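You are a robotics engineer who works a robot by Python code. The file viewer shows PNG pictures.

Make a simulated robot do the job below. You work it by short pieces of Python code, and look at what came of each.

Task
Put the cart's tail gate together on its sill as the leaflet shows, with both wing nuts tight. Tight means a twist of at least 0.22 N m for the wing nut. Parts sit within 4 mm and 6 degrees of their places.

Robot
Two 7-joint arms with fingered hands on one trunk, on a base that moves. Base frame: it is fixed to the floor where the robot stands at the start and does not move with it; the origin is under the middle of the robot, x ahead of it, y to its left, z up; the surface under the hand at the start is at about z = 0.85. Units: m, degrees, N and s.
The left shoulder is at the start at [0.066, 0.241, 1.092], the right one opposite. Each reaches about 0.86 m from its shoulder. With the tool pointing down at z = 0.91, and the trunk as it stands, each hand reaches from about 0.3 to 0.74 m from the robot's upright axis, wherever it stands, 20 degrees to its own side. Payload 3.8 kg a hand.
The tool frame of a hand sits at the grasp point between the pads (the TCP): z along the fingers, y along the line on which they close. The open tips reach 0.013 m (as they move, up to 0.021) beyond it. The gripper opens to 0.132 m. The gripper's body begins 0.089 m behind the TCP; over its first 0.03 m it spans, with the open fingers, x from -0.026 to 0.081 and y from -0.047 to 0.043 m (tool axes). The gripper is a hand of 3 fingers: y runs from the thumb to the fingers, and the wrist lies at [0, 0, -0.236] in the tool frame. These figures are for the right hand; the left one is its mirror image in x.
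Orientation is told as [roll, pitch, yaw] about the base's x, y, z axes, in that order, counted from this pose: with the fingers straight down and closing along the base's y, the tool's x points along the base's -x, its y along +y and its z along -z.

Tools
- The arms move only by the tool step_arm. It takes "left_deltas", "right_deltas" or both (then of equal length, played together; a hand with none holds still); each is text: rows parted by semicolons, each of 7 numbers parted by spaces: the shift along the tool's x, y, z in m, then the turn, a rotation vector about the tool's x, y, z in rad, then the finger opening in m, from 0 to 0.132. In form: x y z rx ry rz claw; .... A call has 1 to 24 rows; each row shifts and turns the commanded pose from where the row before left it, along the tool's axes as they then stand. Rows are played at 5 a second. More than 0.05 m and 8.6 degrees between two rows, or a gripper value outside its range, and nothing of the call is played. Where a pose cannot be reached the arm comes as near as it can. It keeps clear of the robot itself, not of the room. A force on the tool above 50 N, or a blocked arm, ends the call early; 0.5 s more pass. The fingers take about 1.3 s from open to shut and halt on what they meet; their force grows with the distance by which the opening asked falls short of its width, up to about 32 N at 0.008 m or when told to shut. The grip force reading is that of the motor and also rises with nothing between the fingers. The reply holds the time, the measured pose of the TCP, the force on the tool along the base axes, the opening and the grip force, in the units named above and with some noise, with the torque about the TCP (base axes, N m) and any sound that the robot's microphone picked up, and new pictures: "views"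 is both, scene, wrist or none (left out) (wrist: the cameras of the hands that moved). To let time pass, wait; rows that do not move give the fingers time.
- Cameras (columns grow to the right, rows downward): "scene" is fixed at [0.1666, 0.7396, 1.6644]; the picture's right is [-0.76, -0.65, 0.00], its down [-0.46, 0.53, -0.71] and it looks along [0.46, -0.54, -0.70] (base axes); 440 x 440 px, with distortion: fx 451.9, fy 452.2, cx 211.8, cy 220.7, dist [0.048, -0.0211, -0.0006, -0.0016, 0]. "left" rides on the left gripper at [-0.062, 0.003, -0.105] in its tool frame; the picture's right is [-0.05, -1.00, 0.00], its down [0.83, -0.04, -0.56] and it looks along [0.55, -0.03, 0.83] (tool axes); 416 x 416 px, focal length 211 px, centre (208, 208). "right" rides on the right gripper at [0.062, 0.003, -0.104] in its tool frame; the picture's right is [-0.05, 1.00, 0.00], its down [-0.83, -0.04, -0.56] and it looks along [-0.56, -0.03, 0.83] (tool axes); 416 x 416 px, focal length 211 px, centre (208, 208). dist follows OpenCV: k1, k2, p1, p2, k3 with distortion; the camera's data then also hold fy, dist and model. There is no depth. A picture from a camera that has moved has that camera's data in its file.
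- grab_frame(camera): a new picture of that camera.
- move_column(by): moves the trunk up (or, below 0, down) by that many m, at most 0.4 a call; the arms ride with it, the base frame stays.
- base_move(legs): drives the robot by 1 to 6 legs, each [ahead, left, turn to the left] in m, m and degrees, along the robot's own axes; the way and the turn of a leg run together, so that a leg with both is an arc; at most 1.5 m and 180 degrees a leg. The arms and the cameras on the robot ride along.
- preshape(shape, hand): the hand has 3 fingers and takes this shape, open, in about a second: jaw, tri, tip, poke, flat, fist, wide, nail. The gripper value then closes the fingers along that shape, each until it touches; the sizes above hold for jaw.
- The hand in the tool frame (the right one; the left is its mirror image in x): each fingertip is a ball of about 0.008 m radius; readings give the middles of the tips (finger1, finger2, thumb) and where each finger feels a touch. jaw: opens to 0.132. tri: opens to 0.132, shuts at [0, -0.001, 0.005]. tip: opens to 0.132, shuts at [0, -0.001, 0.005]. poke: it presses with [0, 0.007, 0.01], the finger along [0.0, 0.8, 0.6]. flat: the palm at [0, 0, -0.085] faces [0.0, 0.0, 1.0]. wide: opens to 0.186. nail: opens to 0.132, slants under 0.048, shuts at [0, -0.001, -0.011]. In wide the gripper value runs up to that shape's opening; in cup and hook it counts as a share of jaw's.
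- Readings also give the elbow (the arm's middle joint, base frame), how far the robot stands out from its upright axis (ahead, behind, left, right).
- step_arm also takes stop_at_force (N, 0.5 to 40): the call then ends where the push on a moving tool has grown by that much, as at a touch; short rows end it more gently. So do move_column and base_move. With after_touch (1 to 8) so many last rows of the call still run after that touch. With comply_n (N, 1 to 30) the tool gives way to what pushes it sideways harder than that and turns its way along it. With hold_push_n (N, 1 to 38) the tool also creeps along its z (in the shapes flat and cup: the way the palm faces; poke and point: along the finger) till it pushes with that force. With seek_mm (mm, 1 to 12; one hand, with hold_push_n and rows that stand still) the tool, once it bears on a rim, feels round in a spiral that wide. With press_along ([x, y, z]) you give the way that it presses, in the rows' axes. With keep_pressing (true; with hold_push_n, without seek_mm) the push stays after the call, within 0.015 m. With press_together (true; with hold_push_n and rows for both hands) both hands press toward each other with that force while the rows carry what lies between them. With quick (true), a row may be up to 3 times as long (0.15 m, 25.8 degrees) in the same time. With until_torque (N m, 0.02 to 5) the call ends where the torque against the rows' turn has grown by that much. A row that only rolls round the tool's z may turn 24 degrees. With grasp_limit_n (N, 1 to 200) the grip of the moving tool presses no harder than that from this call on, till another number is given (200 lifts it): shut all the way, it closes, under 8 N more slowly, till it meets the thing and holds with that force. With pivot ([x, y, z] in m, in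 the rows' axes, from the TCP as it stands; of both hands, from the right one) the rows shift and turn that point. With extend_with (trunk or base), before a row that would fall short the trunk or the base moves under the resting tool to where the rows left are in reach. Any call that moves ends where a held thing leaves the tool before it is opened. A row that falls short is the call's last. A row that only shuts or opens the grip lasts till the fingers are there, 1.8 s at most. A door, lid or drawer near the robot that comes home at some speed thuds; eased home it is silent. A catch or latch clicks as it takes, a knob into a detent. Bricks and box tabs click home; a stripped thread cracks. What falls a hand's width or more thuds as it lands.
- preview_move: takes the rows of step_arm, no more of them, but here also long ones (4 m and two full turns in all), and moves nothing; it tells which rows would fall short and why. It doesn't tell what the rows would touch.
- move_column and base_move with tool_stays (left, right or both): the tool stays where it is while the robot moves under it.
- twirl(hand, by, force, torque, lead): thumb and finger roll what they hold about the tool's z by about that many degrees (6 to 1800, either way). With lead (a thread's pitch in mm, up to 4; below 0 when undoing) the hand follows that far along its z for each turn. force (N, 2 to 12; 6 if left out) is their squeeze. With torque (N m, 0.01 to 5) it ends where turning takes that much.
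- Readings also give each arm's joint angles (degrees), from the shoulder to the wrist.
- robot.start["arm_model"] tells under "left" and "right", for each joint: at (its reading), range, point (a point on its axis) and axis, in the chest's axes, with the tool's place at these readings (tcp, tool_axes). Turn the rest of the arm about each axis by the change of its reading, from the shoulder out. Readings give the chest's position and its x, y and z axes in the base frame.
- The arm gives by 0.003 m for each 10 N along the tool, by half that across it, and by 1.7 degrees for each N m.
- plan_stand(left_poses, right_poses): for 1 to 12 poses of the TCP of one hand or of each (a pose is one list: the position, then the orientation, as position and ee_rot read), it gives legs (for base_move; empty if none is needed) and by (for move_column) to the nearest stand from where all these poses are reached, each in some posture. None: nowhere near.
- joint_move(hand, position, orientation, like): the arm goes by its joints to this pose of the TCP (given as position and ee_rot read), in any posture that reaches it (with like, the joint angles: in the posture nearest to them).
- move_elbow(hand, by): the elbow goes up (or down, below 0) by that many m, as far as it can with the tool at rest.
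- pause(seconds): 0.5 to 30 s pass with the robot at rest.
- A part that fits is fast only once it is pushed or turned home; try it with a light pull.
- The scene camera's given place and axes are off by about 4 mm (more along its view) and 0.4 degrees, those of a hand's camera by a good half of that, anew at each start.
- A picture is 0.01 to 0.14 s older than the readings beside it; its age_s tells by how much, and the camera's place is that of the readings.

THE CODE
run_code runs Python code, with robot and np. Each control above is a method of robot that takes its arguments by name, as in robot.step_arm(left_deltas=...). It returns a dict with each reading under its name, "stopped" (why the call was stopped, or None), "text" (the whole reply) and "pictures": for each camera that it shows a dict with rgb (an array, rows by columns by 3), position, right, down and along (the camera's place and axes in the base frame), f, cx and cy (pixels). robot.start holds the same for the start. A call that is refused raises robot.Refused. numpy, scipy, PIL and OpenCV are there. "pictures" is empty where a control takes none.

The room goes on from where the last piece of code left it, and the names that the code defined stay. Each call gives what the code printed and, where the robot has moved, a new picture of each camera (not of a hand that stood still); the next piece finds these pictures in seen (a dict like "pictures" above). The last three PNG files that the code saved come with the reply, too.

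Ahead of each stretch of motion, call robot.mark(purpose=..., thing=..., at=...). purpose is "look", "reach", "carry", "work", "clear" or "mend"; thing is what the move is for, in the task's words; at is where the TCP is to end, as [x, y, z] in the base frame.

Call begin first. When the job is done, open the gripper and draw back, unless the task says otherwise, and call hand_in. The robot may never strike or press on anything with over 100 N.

Request:
begin()

```text
The code runs in /workdir/runs/start0.
time_s: 0.0
left_position: [0.3119, 0.3092, 1.1055]
left_ee_rot: [0.1, 0.1, 0.1]
left_ft_force: [0.4, -0.1, -0.5]
left_ft_torque: [0.01, 0.0, -0.01]
left_gripper_width: 0.1319
left_grip_force: 0.2
left_shape: jaw
left_fingertips: [[-0.012, 0.0746, 0.0051], [0.0117, 0.0738, 0.0043], [-0.0006, -0.0753, 0.0035]]
left_joint angles: [41.9, 124.3, 15.8, 121.1, -44.4, 98.5, -43.7]
left_elbow: [0.0981, 0.5068, 1.2762]
right_position: [0.4344, 0.0656, 0.9883]
right_ee_rot: [0.0, 0.0, 0.1]
right_ft_force: [-0.1, 0.5, 0.0]
right_ft_torque: [0.02, -0.03, 0.02]
right_gripper_width: 0.1319
right_grip_force: 0.1
right_shape: jaw
right_fingertips: [[0.012, 0.0743, 0.0053], [-0.012, 0.0742, 0.0047], [0.0, -0.0758, 0.0033]]
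right_joint angles: [120.2, 29.6, -64.9, 90.8, 98.6, -100.6, -1.1]
right_elbow: [0.3982, -0.2233, 1.1644]
trunk travel left (down, up): [-0.4, 0.082]
robot x, y, heading: [-0.0032, 0.0018, -0.2]
stands out: [0.485, 0.28, 0.584, 0.308]
chest position: [0.034, 0.0009, 1.1013]
chest axes: [[0.9148, 0.0, -0.4039], [0.0, 1.0, 0.0], [0.4039, 0.0, 0.9148]]
at 0 s; pictures: scene, right, left
```

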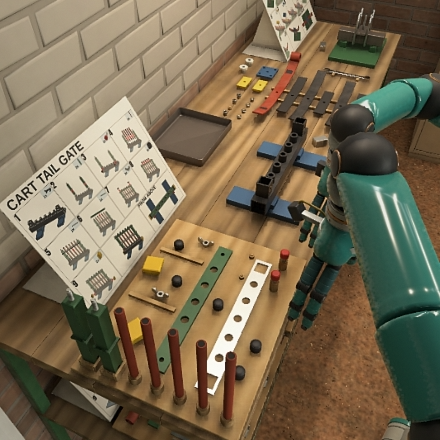

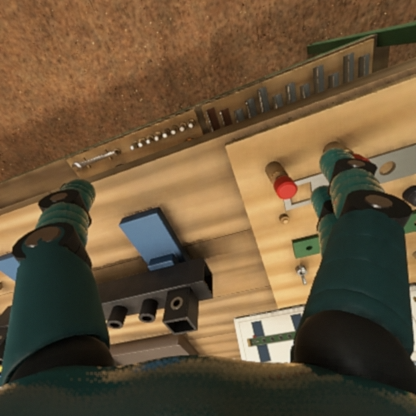

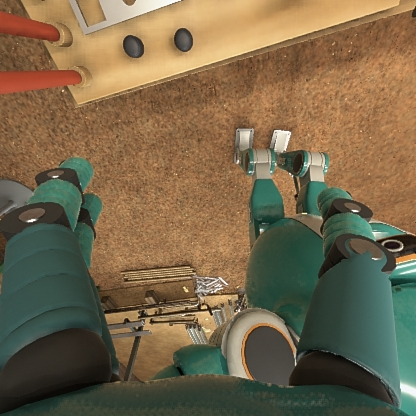

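```python
from PIL import Image
import cv2, json
print(robot.start.keys())
for k,v in robot.start['pictures'].items():
    print(k,{a:(b if a!='rgb' else b.shape) for a,b in v.items()})
print(robot.start['arm_model'])
sc=robot.start['pictures']['scene']['rgb']
def crop(img,x0,y0,x1,y1,s,name):
    c=cv2.resize(img[y0:y1,x0:x1],None,fx=s,fy=s,interpolation=cv2.INTER_CUBIC)
    Image.fromarray(c).save(name)
crop(sc,0,90,190,310,5,'a.png')
crop(sc,50,220,310,440,4,'b.png')
crop(sc,150,30,370,250,4,'c.png')
```

```text
dict_keys(['stopped', 'text', 'time_s', 'left_position', 'left_ee_rot', 'left_ft_force', 'left_ft_torque', 'left_gripper_width', 'left_grip_force', 'left_shape', 'left_fingertips', 'left_joint angles', 'left_elbow', 'right_position', 'right_ee_rot', 'right_ft_force', 'right_ft_torque', 'right_gripper_width', 'right_grip_force', 'right_shape', 'right_fingertips', 'right_joint angles', 'right_elbow', 'trunk travel left (down, up)', 'robot x, y, heading', 'stands out', 'chest position', 'chest axes', 'pictures', 'arm_model'])
scene {'position': array([0.1666, 0.7396, 1.6644]), 'right': array([-0.757 , -0.6534,  0.    ]), 'down': array([-0.4605,  0.5335, -0.7094]), 'along': array([ 0.4636, -0.537 , -0.7048]), 'f': 451.9, 'cx': 211.8, 'cy': 220.7, 'fy': 452.2, 'dist': array([ 0.048 , -0.0211, -0.0006, -0.0016,  0.    ]), 'model': 'radial', 'age_s': 0.111, 'rgb': (440, 440, 3)}
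right {'position': array([0.3707, 0.071 , 1.0917]), 'right': array([ 0.0516,  0.9986, -0.0016]), 'down': array([ 0.8301, -0.042 ,  0.556 ]), 'along': array([ 0.5551, -0.03  , -0.8313]), 'f': 211.3, 'cx': 208.0, 'cy': 208.0, 'age_s': 0.019, 'rgb': (416, 416, 3)}
left {'position': array([0.3744, 0.311 , 1.2096]), 'right': array([ 5.220e-02, -9.987e-01,  3.000e-04]), 'down': array([-0.83  , -0.0432,  0.5561]), 'along': array([-0.5554, -0.0292, -0.8311]), 'f': 211.3, 'cx': 208.0, 'cy': 208.0, 'age_s': 0.03, 'rgb': (416, 416, 3)}
{'left': {'at': [41.94, 124.28, 15.8, 121.1, -44.45, 98.47, -43.71], 'range': [[-66.0, 170.0], [-23.0, 147.0], [-147.0, 147.0], [2.0, 144.0], [-164.0, 164.0], [-115.0, 115.0], [-172.0, 172.0]], 'point': [[0.02, 0.1739, 0.0], [0.0336, 0.2414, 0.005], [0.0146, 0.3234, 0.0525], [-0.0137, 0.5053, 0.1863], [0.0435, 0.4538, 0.2497], [0.1579, 0.309, 0.3328], [0.1801, 0.309, 0.2825]], 'axis': [[0.0, -0.9553, -0.2955], [0.7438, -0.1975, 0.6386], [0.1965, -0.8485, -0.4913], [0.8173, 0.4186, -0.3961], [-0.5654, 0.7155, -0.4104], [0.6616, 0.6905, 0.2924], [-0.404, -0.0003, 0.9148]], 'slides': [False, False, False, False, False, False, False], 'tcp': [0.2534, 0.309, 0.1166], 'tool_axes': [[-0.9148, 0.0006, -0.404], [0.0005, 1.0, 0.0005], [0.404, 0.0003, -0.9148]]}, 'right': {'at': [120.16, 29.6, -64.87, 90.8, 98.63, -100.59, -1.08], 'range': [[-66.0, 170.0], [-23.0, 147.0], [-147.0, 147.0], [2.0, 144.0], [-164.0, 164.0], [-115.0, 115.0], [-172.0, 172.0]], 'point': [[0.02, -0.1739, 0.0], [0.0376, -0.2339, 0.0293], [0.1193, -0.2397, 0.0808], [0.3086, -0.2242, 0.2063], [0.3281, -0.132, 0.2388], [0.3166, 0.0669, 0.2743], [0.3388, 0.0669, 0.224]], 'axis': [[0.0, -0.9553, 0.2955], [0.5024, -0.2555, -0.826], [0.8444, -0.0603, 0.5322], [-0.5337, -0.1784, 0.8266], [-0.0569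, 0.9829, 0.1753], [0.9143, -0.0192, 0.4046], [0.4047, -0.0003, -0.9145]], 'slides': [False, False, False, False, False, False, False], 'tcp': [0.4122, 0.0668, 0.0582], 'tool_axes': [[-0.9145, 0.0004, -0.4047], [0.0005, 1.0, -0.0002], [0.4047, -0.0003, -0.9145]]}}
at 0 s; pictures: a.png, b.png, c.png
```

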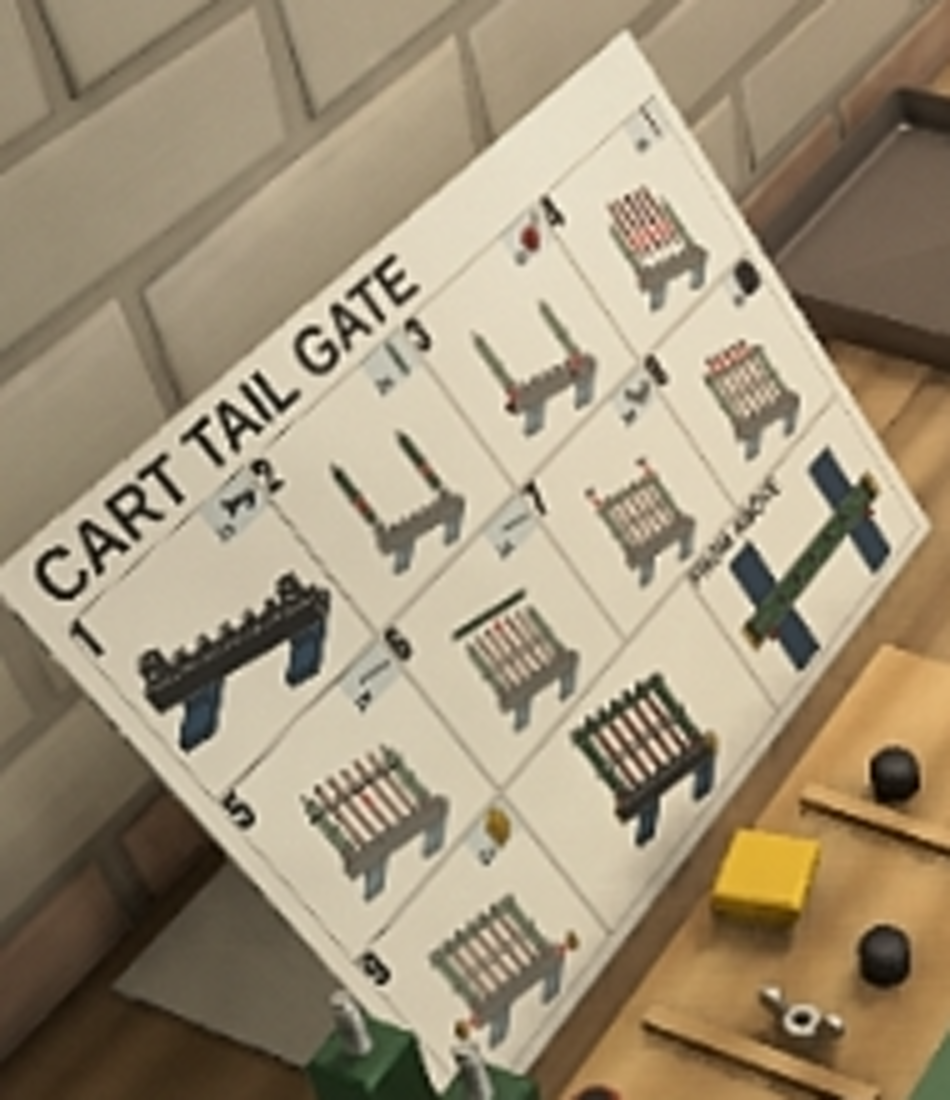

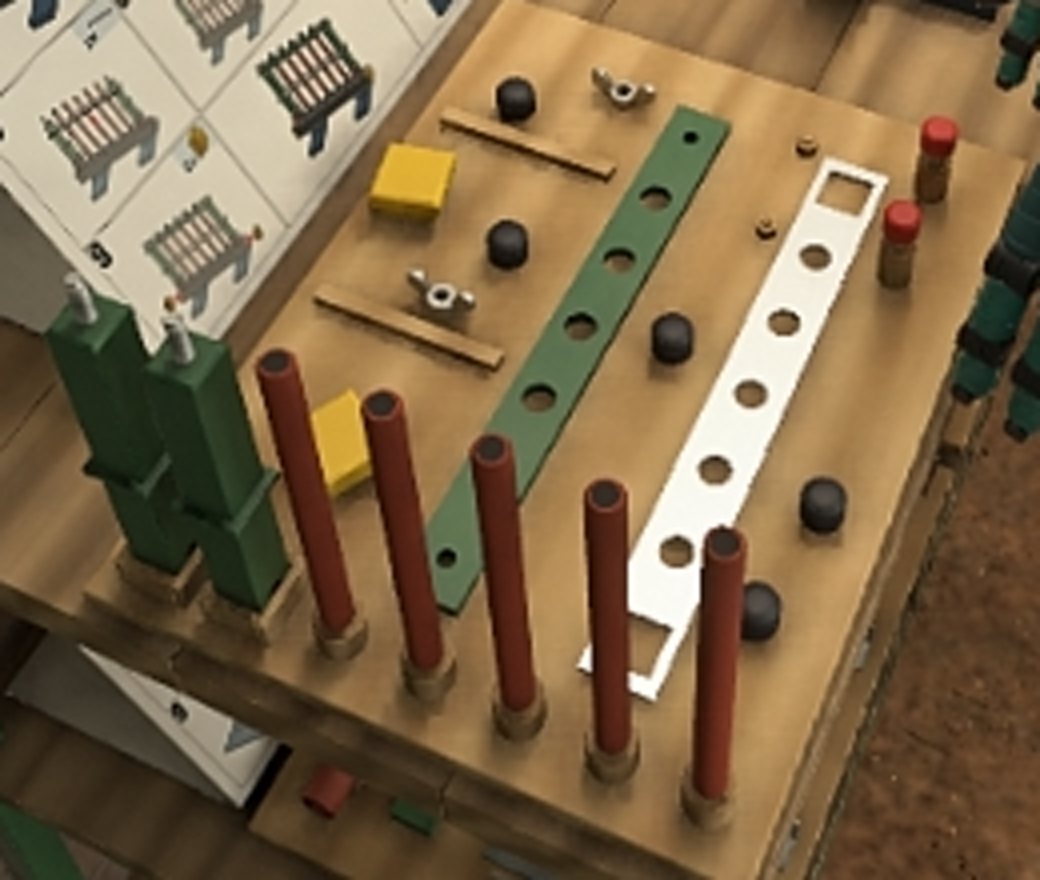

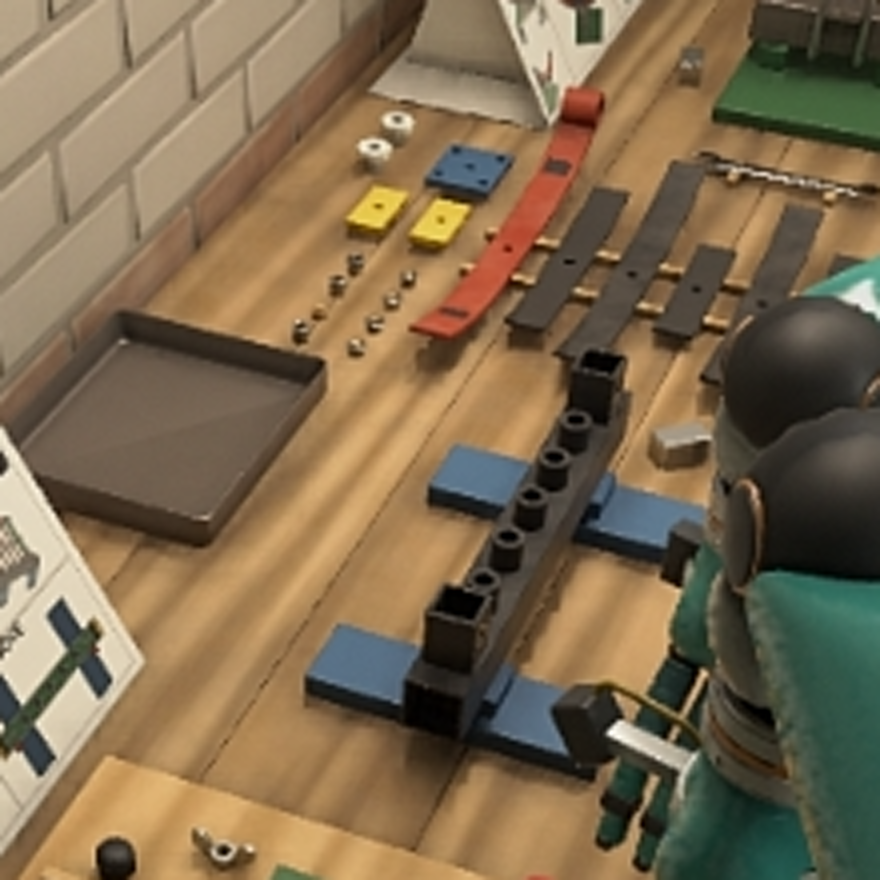

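```python
def avg(cam,n=8):
    fr=[robot.grab_frame(camera=cam) for _ in range(n)]
    p=dict(fr[-1]['pictures'][cam])
    p['rgb']=np.mean([f['pictures'][cam]['rgb'].astype(float) for f in fr],0).round().astype(np.uint8)
    return p
S0=avg('scene',12)
src=np.float32([[0,204],[125.4,96.2],[185.6,195.2],[90,315]])
# leaflet corners: TL (approx), TR, BR, BL
src=np.float32([[-3,206],[125.4,96.2],[185.6,195.2],[93,316]])
dst=np.float32([[0,0],[1400,0],[1400,1000],[0,1000]])
H=cv2.getPerspectiveTransform(src,dst)
w=cv2.warpPerspective(S0['rgb'],H,(1400,1000),flags=cv2.INTER_LANCZOS4)
Image.fromarray(w).save('a.png')
R0=avg('right',6);L0=avg('left',6)
crop(R0['rgb'],200,120,416,380,4,'b.png')
crop(R0['rgb'],60,180,260,380,5,'c.png')
```

```text
at 0 s; pictures: a.png, b.png, c.png
```

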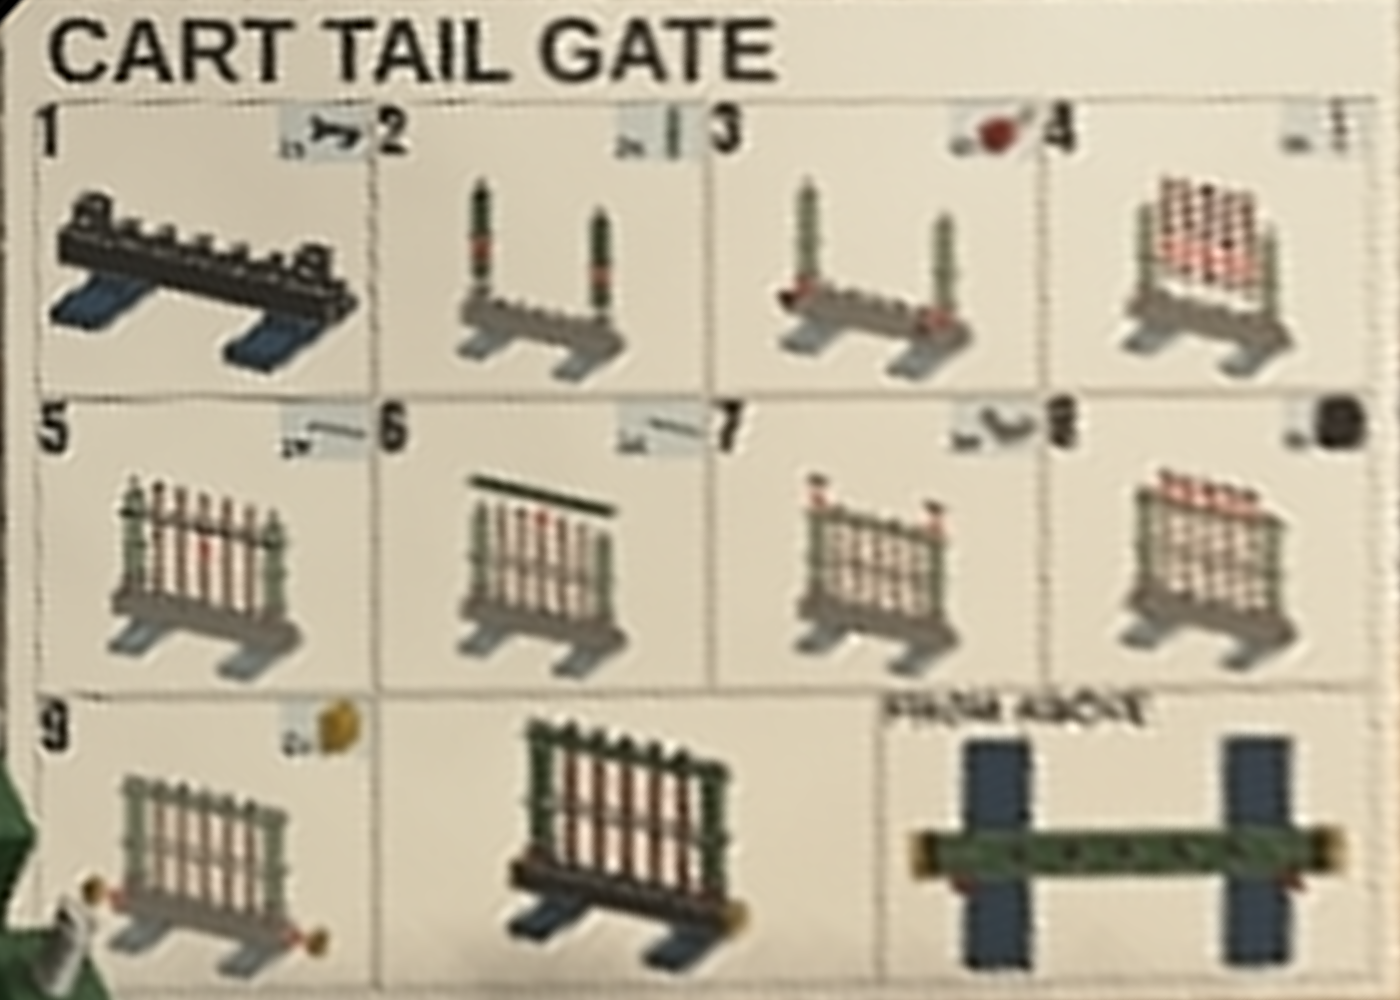

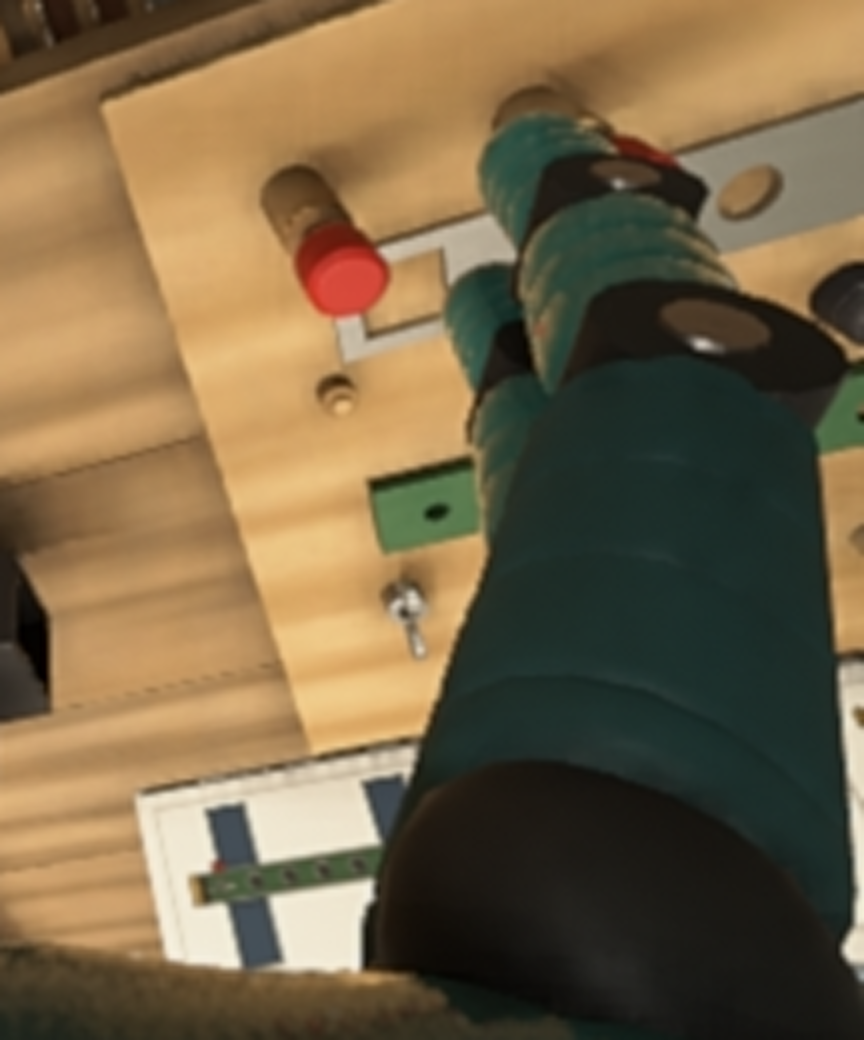

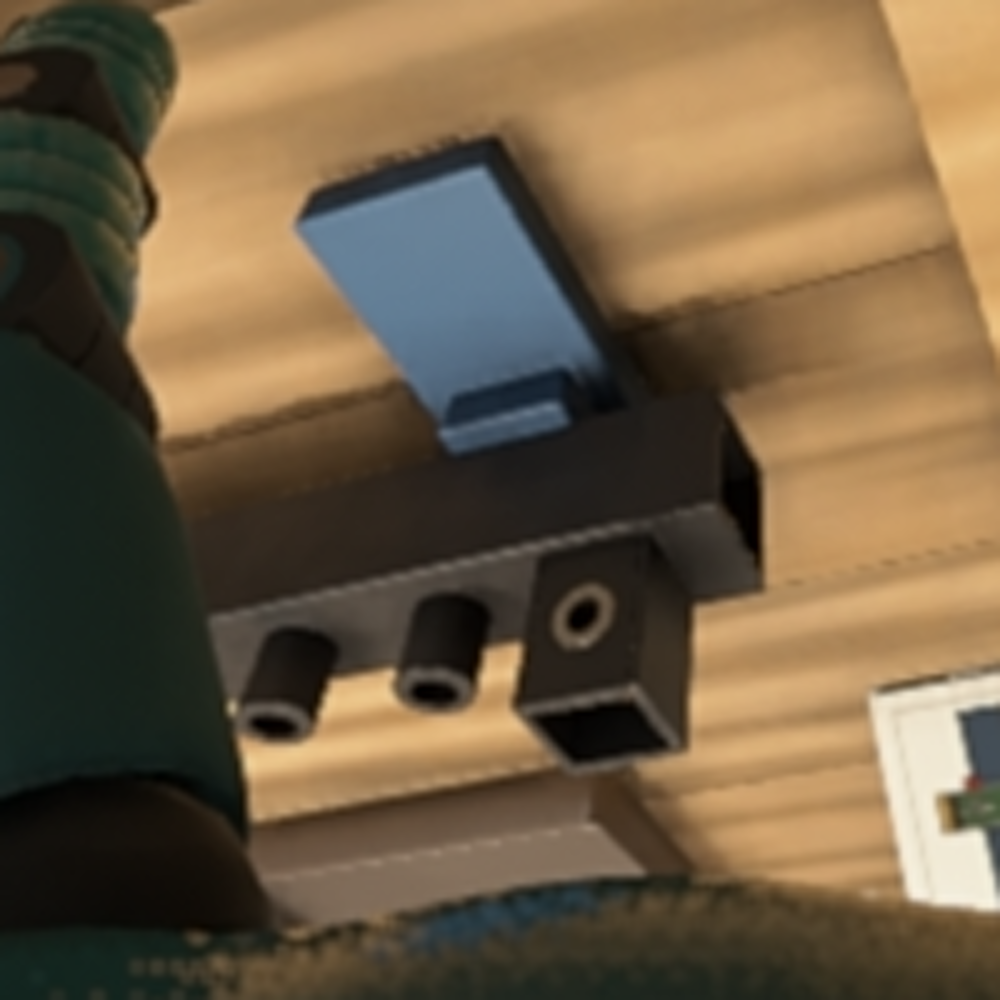

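```python
from scipy.spatial.transform import Rotation as Rot
np.set_printoptions(precision=4,suppress=True,linewidth=150)
def camR(p):
    R=np.array([p['right'],p['down'],p['along']],float)
    u,_,vt=np.linalg.svd(R); return u@vt
def Kd(p):
    return np.array([[p['f'],0,p['cx']],[0,p.get('fy',p['f']),p['cy']],[0,0,1.]]), np.array(p.get('dist',np.zeros(5)),float)
def proj(p,X):
    X=np.atleast_2d(np.array(X,float)); K,d=Kd(p)
    Xc=(X-np.array(p['position']))@camR(p).T
    x=Xc[:,0]/Xc[:,2];y=Xc[:,1]/Xc[:,2];r2=x*x+y*y
    k=1+d[0]*r2+d[1]*r2**2+d[4]*r2**3
    xd=x*k+2*d[2]*x*y+d[3]*(r2+2*x*x); yd=y*k+d[2]*(r2+2*y*y)+2*d[3]*x*y
    return np.c_[K[0,0]*xd+K[0,2],K[1,1]*yd+K[1,2]]
def ray(p,uv):
    K,d=Kd(p)
    n=cv2.undistortPoints(np.array([[uv]],float),K,d)[0,0]
    v=camR(p).T@np.array([n[0],n[1],1.]); return np.array(p['position'],float),v/np.linalg.norm(v)
def onz(p,uv,z):
    o,v=ray(p,uv); return o+v*(z-o[2])/v[2]
def tri(*obs):
    A=np.zeros((3,3));b=np.zeros(3)
    for p,uv in obs:
        o,v=ray(p,uv);M=np.eye(3)-np.outer(v,v);A+=M;b+=M@o
    X=np.linalg.solve(A,b)
    return X,[np.round(proj(p,X)[0]-np.array(uv),1) for p,uv in obs]
def zoom(p,cx,cy,r,name=None,s=None,pts=None,gamma=1.0,segs=None,step=None):
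    img=p['rgb'] if isinstance(p,dict) else p
    if s is None: s=1000/(2*r)
    n=int(2*r*s)
    M=np.array([[s,0,-(cx-r)*s],[0,s,-(cy-r)*s]],float)
    c=cv2.warpAffine(img,M,(n,n),flags=cv2.INTER_CUBIC)
    if gamma!=1: c=(255*(c/255.)**gamma).astype(np.uint8)
    c=np.ascontiguousarray(c)
    if step is None: step=5 if r<=25 else 10 if r<=60 else 20 if r<=130 else 50
    for u in range(int(np.ceil((cx-r)/step))*step,int(cx+r)+1,step):
        x=int(round((u-cx+r)*s)); cv2.line(c,(x,0),(x,10),(0,255,255),1); cv2.putText(c,str(u),(x-12,24),0,0.45,(0,255,255),1)
        for v in range(int(np.ceil((cy-r)/step))*step,int(cy+r)+1,step):
            y=int(round((v-cy+r)*s)); cv2.circle(c,(x,y),1,(0,255,255),-1)
    for v in range(int(np.ceil((cy-r)/step))*step,int(cy+r)+1,step):
        y=int(round((v-cy+r)*s)); cv2.line(c,(0,y),(10,y),(0,255,255),1); cv2.putText(c,str(v),(12,y+4),0,0.45,(0,255,255),1)
    f=lambda q:(int(round((q[0]-cx+r)*s)),int(round((q[1]-cy+r)*s)))
    if pts is not None:
        for q in proj(p,pts): cv2.drawMarker(c,f(q),(255,0,255),cv2.MARKER_CROSS,12,1)
    if segs is not None:
        for sg in segs:
            q=proj(p,sg)
            for a,b in zip(q[:-1],q[1:]): cv2.line(c,f(a),f(b),(255,0,255),1,cv2.LINE_AA)
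    if name: Image.fromarray(c).save(name)
    return c
zoom(S0,275,175,60,'a.png',gamma=0.6)
zoom(S0,245,275,60,'b.png')
zoom(R0,160,275,70,'c.png',gamma=0.7)
```

```text
at 0 s; pictures: a.png, b.png, c.png
```

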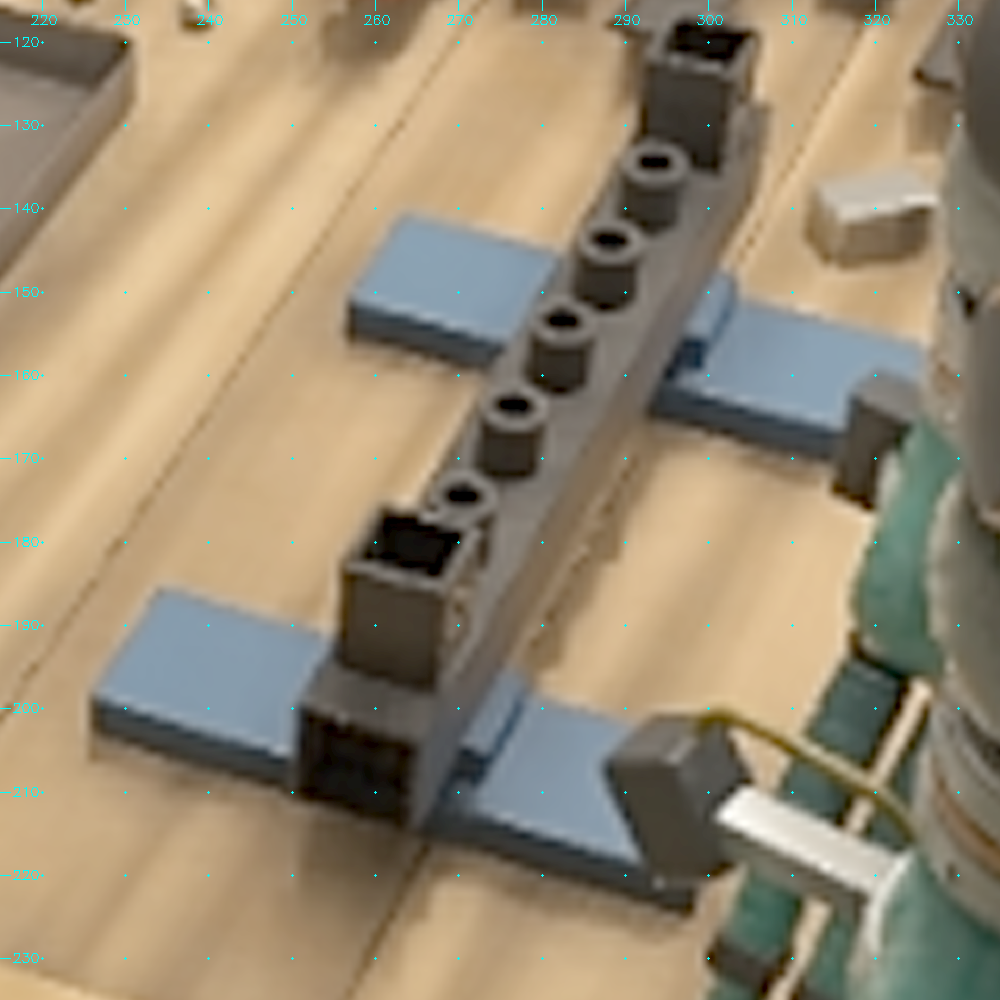

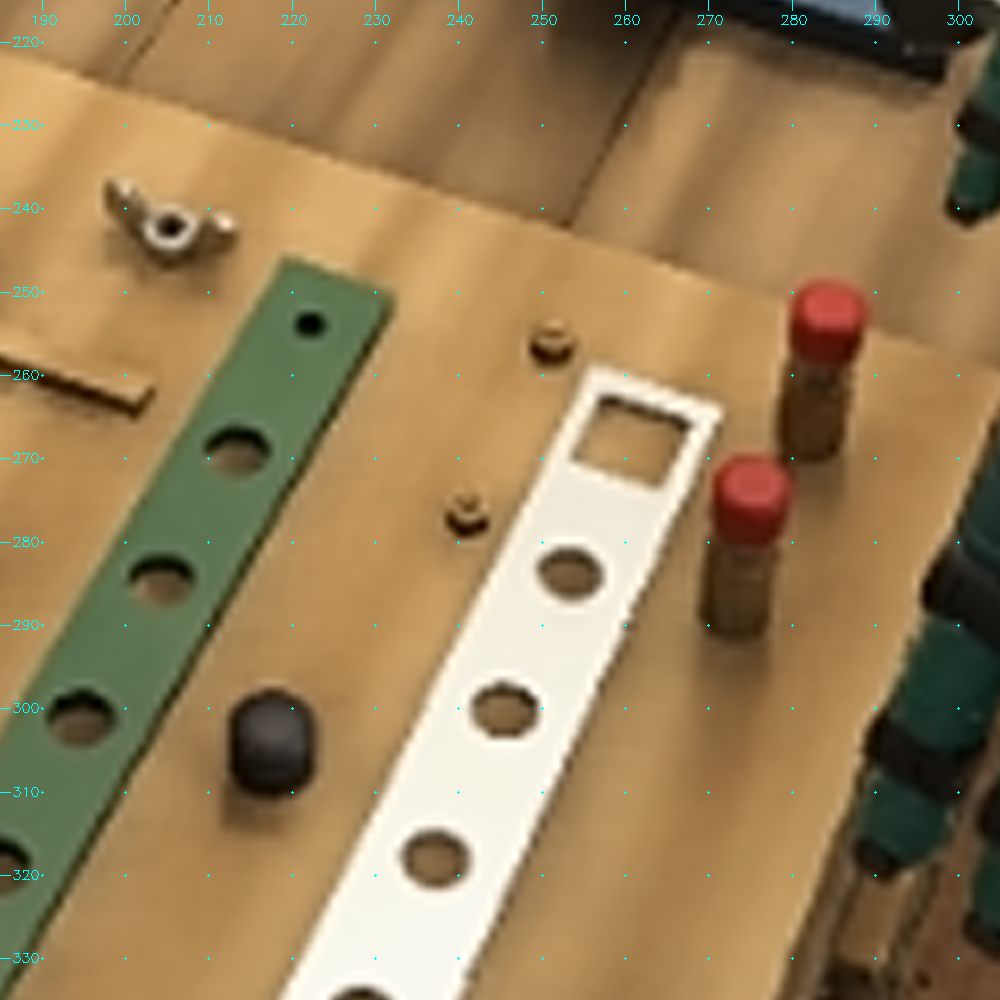

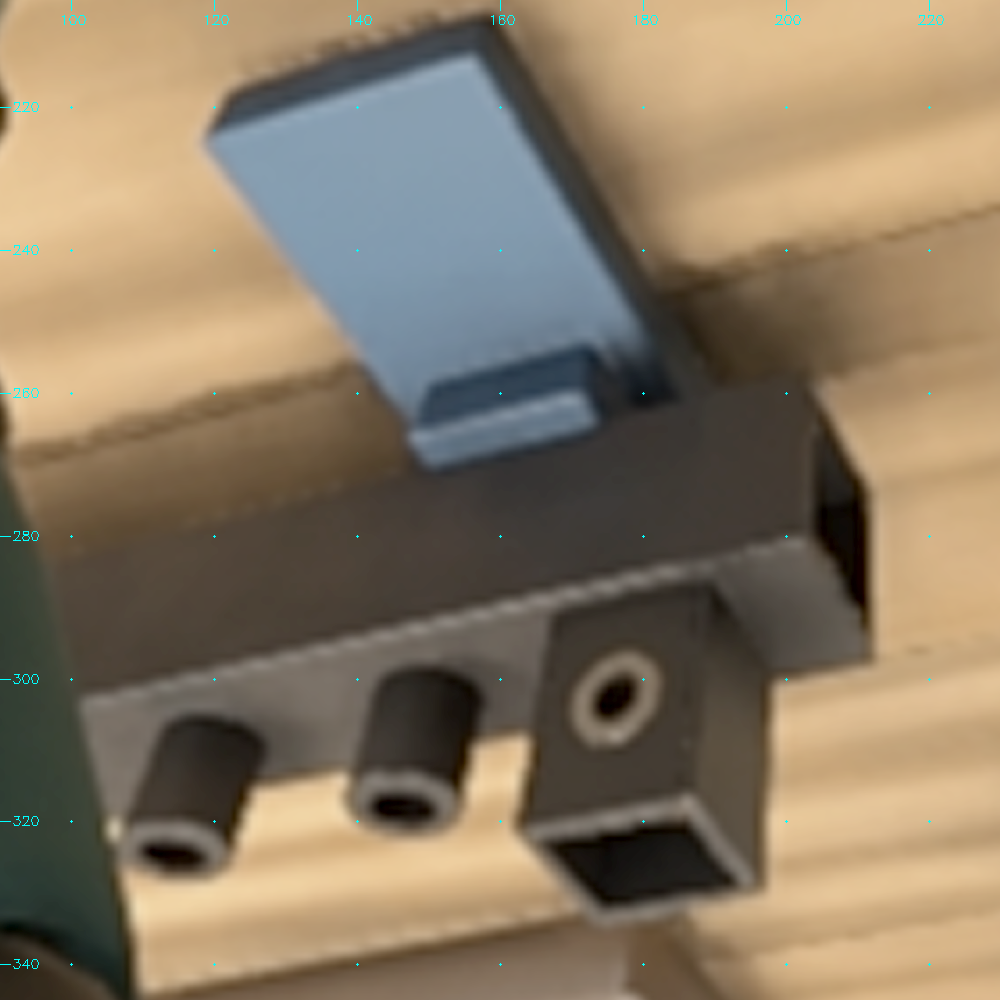

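```python
zoom(R0,290,220,90,'a.png')
zoom(L0,100,70,100,'b.png')
zoom(S0,160,350,100,'c.png',gamma=0.8)
```

```text
at 0 s; pictures: a.png, b.png, c.png
```

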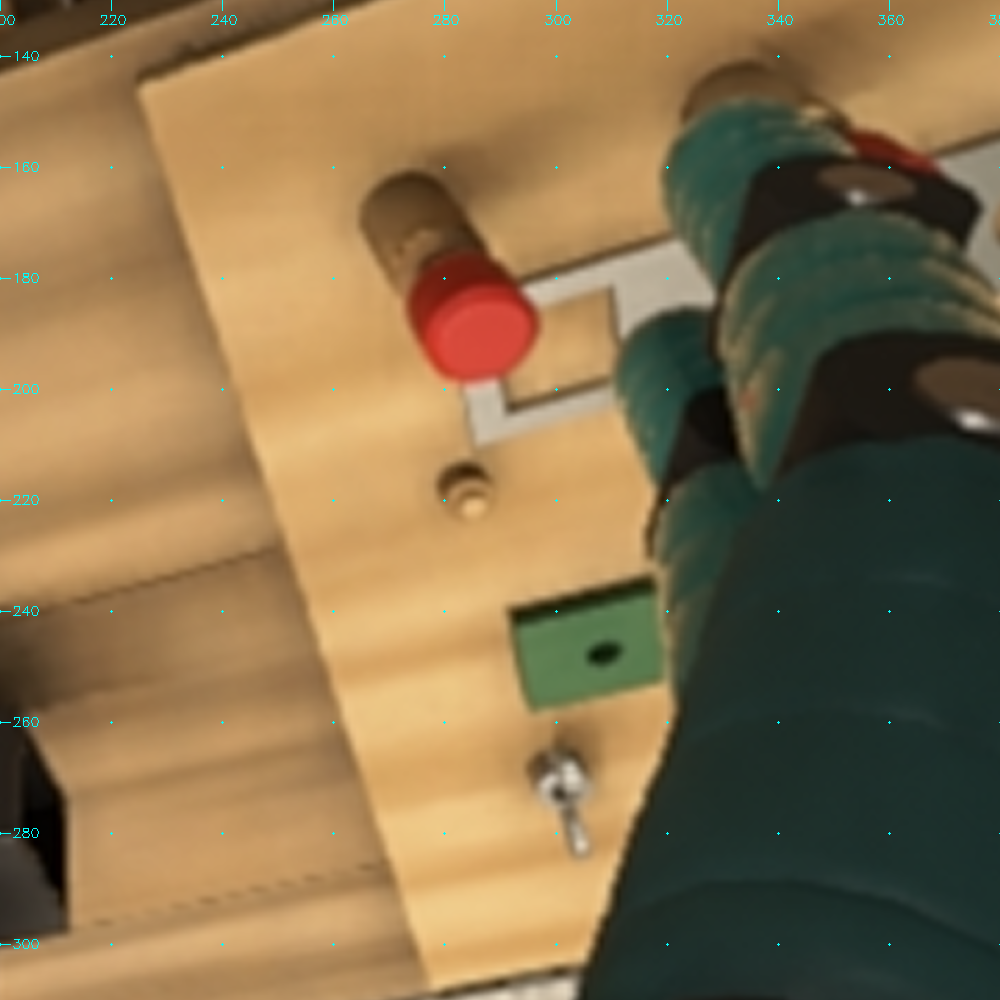

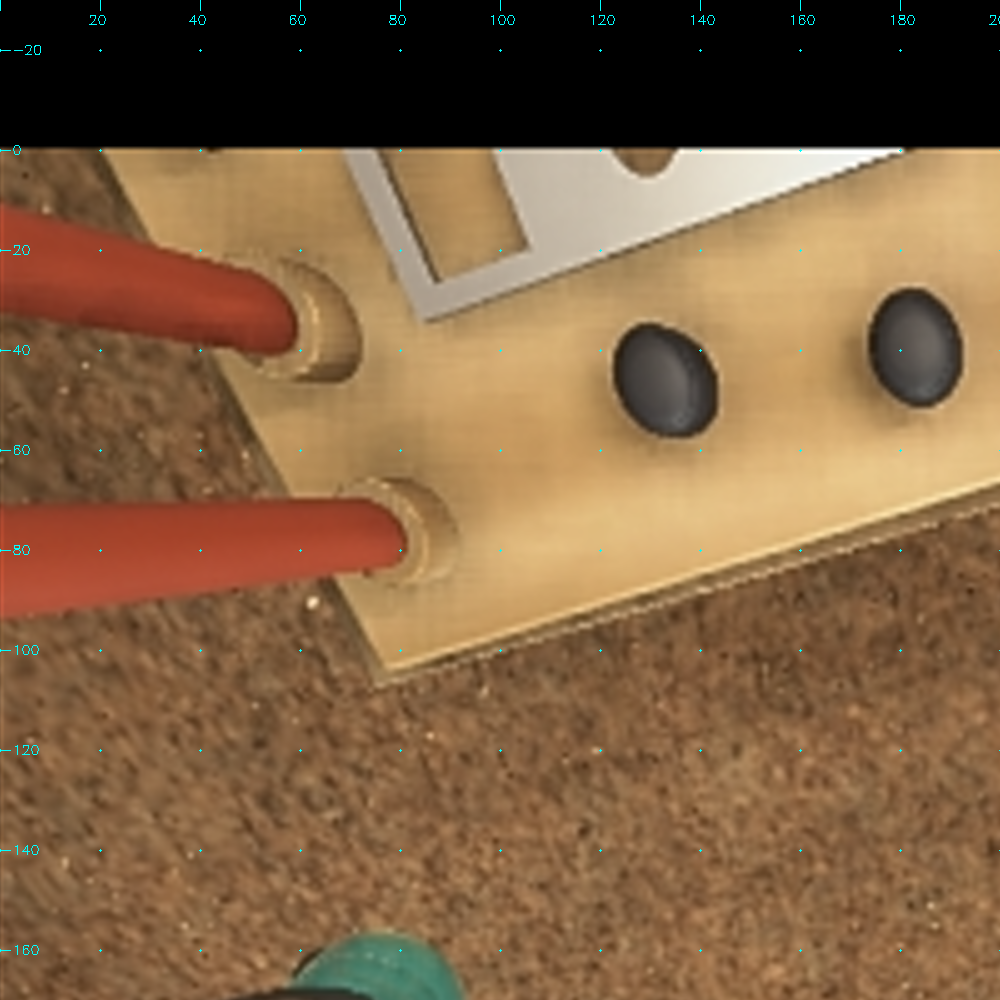

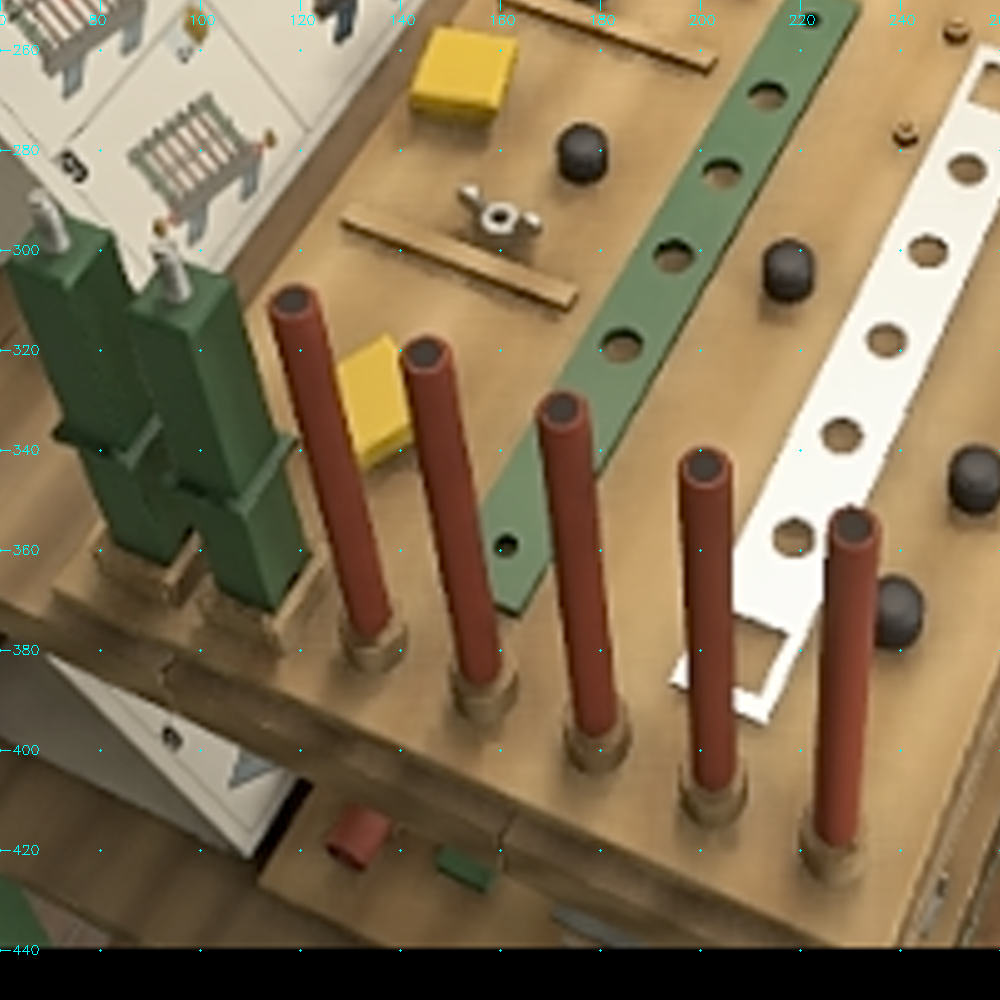

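```python
T={
'cup1':[(S0,(270.4,174.4)),(R0,(146.4,317.2))],
'cup2':[(S0,(276.6,163.6)),(R0,(114.2,324.2))],
'sockL':[(S0,(264.6,180.6)),(R0,(180,325.2))],
'pin1':[(S0,(284.5,252)),(R0,(286.6,190))],
'ghole':[(S0,(222.2,253.8)),(R0,(308.8,247.5))],
'gcorner':[(S0,(219,245.6)),(R0,(295.5,258))],
'gcorner2':[(S0,(232.4,250)),(R0,(292,242.6))],
'wcorner':[(S0,(256,258.8)),(R0,(285.5,210.2))],
'stub':[(S0,(251.2,255)),(R0,(284.8,220.6))],
'nut1':[(S0,(205.6,242.2)),(R0,(300.6,272))],
'wc2':[(S0,(212.4,394.6)),(L0,(85.4,34))],
'cap':[(S0,(255.4,345.4)),(L0,(183.2,39.4))],
'cap2':[(S0,(239,372)),(L0,(133,46))],
'boardc':[(S0,(305,260)),(R0,(225.2,146))],
'boardc2':[(S0,(177.2,219.4)),(R0,(277.5,308))],
'sillend1':[(S0,(264.8,203.3)),(R0,(203.2,280.2))],
'sillend2':[(S0,(251.2,199.6)),(R0,(212,297.5))],
'foot':[(S0,(298,221.5)),(R0,(156.4,212.4))],
}
for k,v in T.items(): print(k,*tri(*v))
def ortho(p,z,x0,x1,y0,y1,res=0.0006,ang=0,org=(0,0)):
    # picture up = +u (rot x), left = +v (rot y)
    us=np.arange(x1,x0,-res);vs=np.arange(y1,y0,-res)
    U,V=np.meshgrid(us,vs,indexing='ij');c,s=np.cos(np.radians(ang)),np.sin(np.radians(ang))
    X=np.c_[org[0]+c*U.ravel()-s*V.ravel(),org[1]+s*U.ravel()+c*V.ravel(),np.full(U.size,z)]
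    q=proj(p,X).astype(np.float32)
    im=cv2.remap(p['rgb'],q[:,0].reshape(U.shape),q[:,1].reshape(U.shape),cv2.INTER_CUBIC)
    st=0.05 if (x1-x0)>0.2 else 0.01
    for u in np.arange(np.ceil(x0/st)*st,x1,st):
        r=int(round((x1-u)/res)); cv2.putText(im,'%.2f'%u,(2,r+4),0,0.45,(0,255,255),1)
        for v in np.arange(np.ceil(y0/st)*st,y1,st):
            cv2.circle(im,(int(round((y1-v)/res)),r),1,(0,255,255),-1)
    for v in np.arange(np.ceil(y0/st)*st,y1,st):
        cv2.putText(im,'%.2f'%v,(int((y1-v)/res)-18,14),0,0.45,(0,255,255),1)
    return im
Image.fromarray(ortho(S0,0.856,0.25,0.95,-0.4,0.65,0.0008)).save('a.png')
```

```text
cup1 [ 0.6322 -0.023   0.9477] [array([-0.3,  1.1]), array([-1.6,  2.1])]
cup2 [ 0.646  -0.0688  0.9479] [array([-0.4,  1. ]), array([-1.9,  1.8])]
sockL [0.6171 0.0244 0.9663] [array([-0.2,  1. ]), array([-1.3,  2. ])]
pin1 [0.4727 0.1399 0.9165] [array([0.4, 0.5]), array([-0.2,  1.5])]
ghole [0.5961 0.2038 0.8716] [array([0.4, 1. ]), array([-0.3,  1.6])]
gcorner [0.6183 0.1889 0.8708] [array([0.4, 1.1]), array([-0.4,  1.8])]
gcorner2 [0.5862 0.1785 0.8706] [array([0.4, 0.9]), array([-0.3,  1.6])]
wcorner [0.53   0.1618 0.8686] [array([0.4, 0.6]), array([-0.2,  1.2])]
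stub [0.5441 0.162  0.8717] [array([0.3, 0.5]), array([-0.2,  1. ])]
nut1 [0.6491 0.202  0.8718] [array([0.3, 1. ]), array([-0.4,  1.5])]
wc2 [0.4005 0.4667 0.867 ] [array([0., 0.]), array([-0. , -0.1])]
cap [0.3995 0.3426 0.8755] [array([-0.7, -0.3]), array([0.4, 1.4])]
cap2 [0.3898 0.4058 0.8754] [array([-0.6, -0.3]), array([0.5, 1.2])]
boardc [0.445  0.0857 0.8626] [array([0.5, 0.4]), array([0.1, 1.4])]
boardc2 [0.7619 0.1832 0.8624] [array([0.1, 0.5]), array([-0.2,  0.6])]
sillend1 [0.5914 0.0521 0.9262] [array([0.1, 1.3]), array([-1.1,  2.4])]
sillend2 [0.6251 0.062  0.9266] [array([0. , 0.8]), array([-0.6,  1.4])]
foot [ 0.5247 -0.0045  0.8682] [array([0.2, 0.4]), array([-0.2,  0.8])]
at 0 s; pictures: a.png
```

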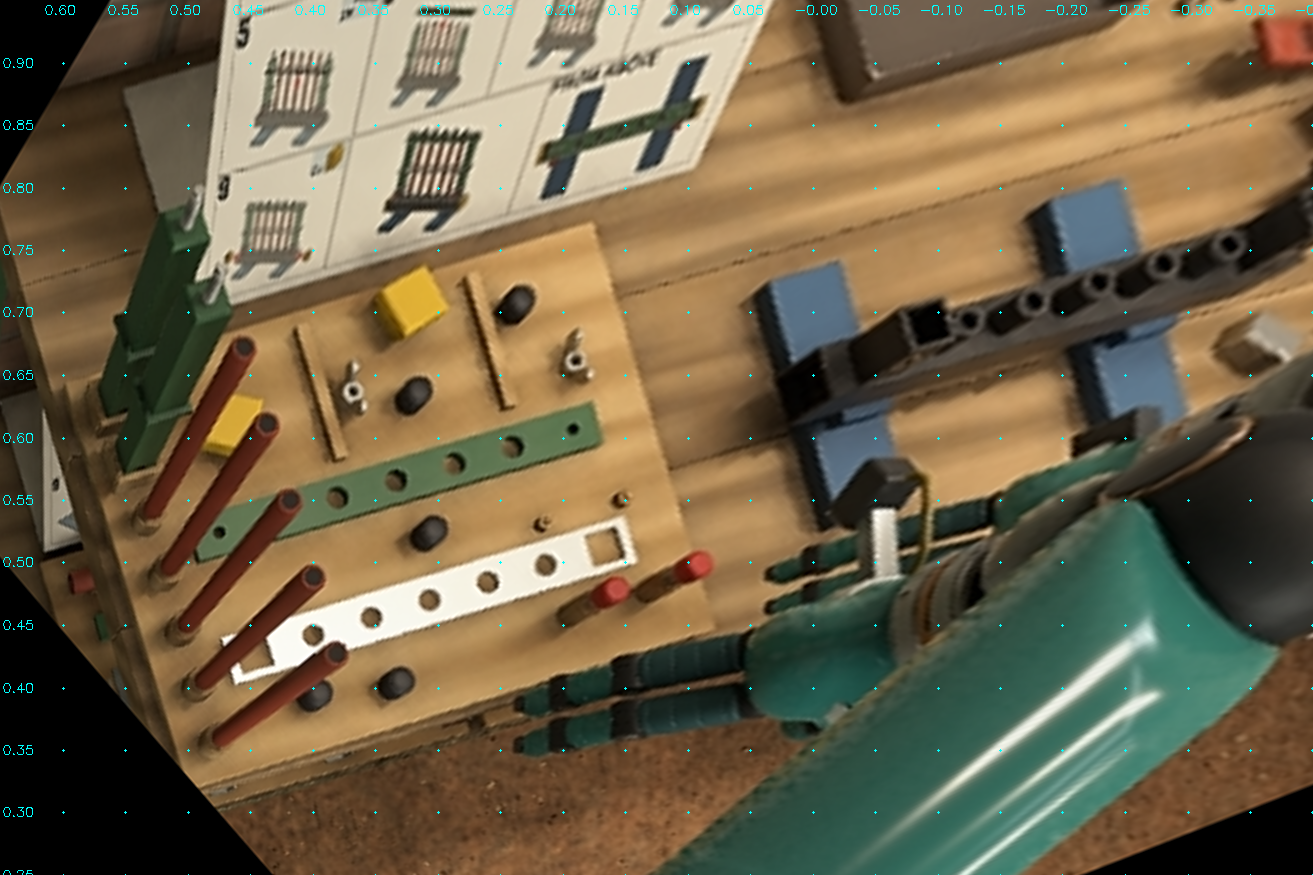

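```python
wh=[(253.3,283.9),(245.5,300.2),(237.2,318.1),(228.3,337.1),(218.6,357.5)]
gh=[(222.2,253.8),(213.5,269),(204.3,284.6),(194.7,301.1),(184.4,318.9),(161.2,359)]
W=np.array([onz(S0,q,0.867) for q in wh]);G=np.array([onz(S0,q,0.870) for q in gh])
cu=np.array([onz(S0,q,0.9478) for q in [(270.4,174.4),(276.6,163.6),(282.4,153.4),(288.1,143.8),(293.6,134.5)]])
for A in (W,G,cu):
    d=A[0]-A[-1]; print(np.degrees(np.arctan2(d[1],d[0])), np.linalg.norm(np.diff(A,axis=0),axis=1))
ANG=17.0
def Rz(a): return Rot.from_euler('z',a,degrees=True).as_matrix()
def tob(X): return np.array(X,float)@Rz(ANG)
def frb(U): return np.array(U,float)@Rz(ANG).T
print(tob(W),tob(G),tob(cu),sep='\n')
print('sock',tob(onz(S0,(264.6,180.6),0.9663)),tob(onz(S0,(299.4,120.3),0.9663)))
def vert(p,top,bot,zb):
    B=onz(p,bot,zb);o,v=ray(p,top)
    t=((B-o)[:2]@v[:2])/(v[:2]@v[:2]); Tt=o+t*v
    return tob(B),tob(Tt)
for t,b in [((230.6,354.8),(226.2,421.5)),((201.2,343.4),(202.4,409.5)),((172.6,331.8),(179.6,399)),((145.2,320.8),(157,389)),((118.6,310),(135,378.5))]:
    print('bar',*vert(S0,t,b,0.863))
for t,b in [((96.5,310),(111,370)),((72,298.5),(89.5,360))]:
    print('post',*vert(S0,t,b,0.863))
for n,q,z in [('pin1',(284.5,252),.9165),('pin2',(275.4,273),.9165),('nut1',(205.6,242.2),.872),('nut2',(160,293.4),.872),('c1',(255.4,345.4),.875),('c2',(239,372),.875),('c3',(217.6,304),.875),('c4',(176.6,280.6),.875),('c5',(178.8,244.6),.875),('y1',(153.4,262.5),.885),('y2',(135,329),.885)]:
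    print(n,tob(onz(S0,q,z)))
print(robot.plan_stand(left_poses=[list(frb([0.765,0.347,1.05]))+[0,0,17],list(frb([0.597,-0.453,1.16]))+[0,0,17]]))
print(robot.plan_stand(left_poses=[list(frb([0.765,0.347,1.05]))+[0,0,17],list(frb([0.597,-0.157,1.16]))+[0,0,17]]))
```

```text
-73.2395168049692 [0.0472 0.0483 0.0479 0.048 ]
-73.70159566945733 [0.0495 0.048  0.0475 0.0479 0.0969]
106.1243957147783 [0.0482 0.0479 0.0476 0.0484]
[[0.5368 0.0673 0.867 ]
 [0.5372 0.1145 0.867 ]
 [0.5372 0.1627 0.867 ]
 [0.5373 0.2106 0.867 ]
 [0.5376 0.2586 0.867 ]]
[[0.6322 0.017  0.87  ]
 [0.6325 0.0665 0.87  ]
 [0.6334 0.1145 0.87  ]
 [0.6341 0.1619 0.87  ]
 [0.6346 0.2098 0.87  ]
 [0.6357 0.3067 0.87  ]]
[[ 0.5986 -0.2111  0.9478]
 [ 0.5981 -0.2593  0.9478]
 [ 0.5977 -0.3072  0.9478]
 [ 0.5967 -0.3548  0.9478]
 [ 0.5957 -0.4032  0.9478]]
sock [ 0.5981 -0.1607  0.9663] [ 0.5952 -0.4496  0.9663]
bar [0.4793 0.361  0.863 ] [0.4785 0.3607 1.0913]
bar [0.5256 0.3589 0.863 ] [0.5244 0.3583 1.0857]
bar [0.5708 0.3584 0.863 ] [0.5703 0.3581 1.0858]
bar [0.6168 0.3585 0.863 ] [0.616  0.3579 1.0857]
bar [0.6638 0.3572 0.863 ] [0.663  0.3565 1.084 ]
post [0.7136 0.3607 0.863 ] [0.7091 0.3557 1.0556]
post [0.7623 0.3598 0.863 ] [0.7572 0.3534 1.0566]
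pin1 [ 0.4941 -0.0055  0.9165]
pin2 [0.4941 0.0584 0.9165]
nut1 [0.6817 0.001  0.872 ]
nut2 [0.7098 0.1751 0.872 ]
c1 [0.4808 0.2106 0.875 ]
c2 [0.4901 0.274  0.875 ]
c3 [0.5855 0.1524 0.875 ]
c4 [0.6917 0.1324 0.875 ]
c5 [0.7351 0.0358 0.875 ]
y1 [0.7581 0.1147 0.885 ]
y2 [0.7083 0.2778 0.885 ]
{'stopped': None, 'text': 'legs: [[0.225, 0.075, 0.0], [0.0, 0.0, -60.0]]\nby: 0.0', 'legs': [[0.225, 0.075, 0.0], [0.0, 0.0, -60.0]], 'by': 0.0, 'pictures': {}}
{'stopped': None, 'text': 'legs: [[0.3, 0.0, 0.0]]\nby: 0.0', 'legs': [[0.3, 0.0, 0.0]], 'by': 0.0, 'pictures': {}}
at 0 s; pictures: scene
```

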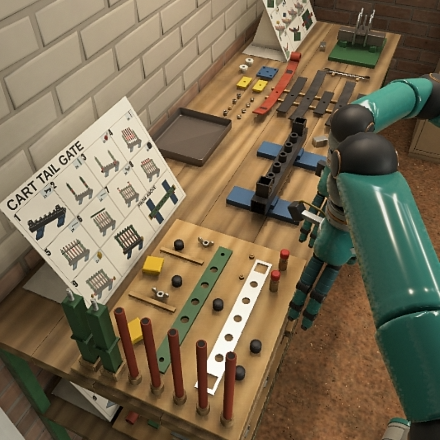

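```python
zoom(L0,290,260,140,'a.png',gamma=0.8)
zoom(R0,220,100,200,'b.png',gamma=0.8)
zoom(S0,350,350,100,'c.png',gamma=0.7)
for q in [(236,129),(253,129),(274,130),(291,131)]: print(onz(L0,q,0.02))
print(tob(onz(S0,(312,262),0.855)))
```

```text
[0.1017 0.1445 0.02  ]
[0.1065 0.0525 0.02  ]
[ 0.1073 -0.0623  0.02  ]
[ 0.1069 -0.156   0.02  ]
[ 0.4363 -0.0563  0.855 ]
at 0 s; pictures: a.png, b.png, c.png
```

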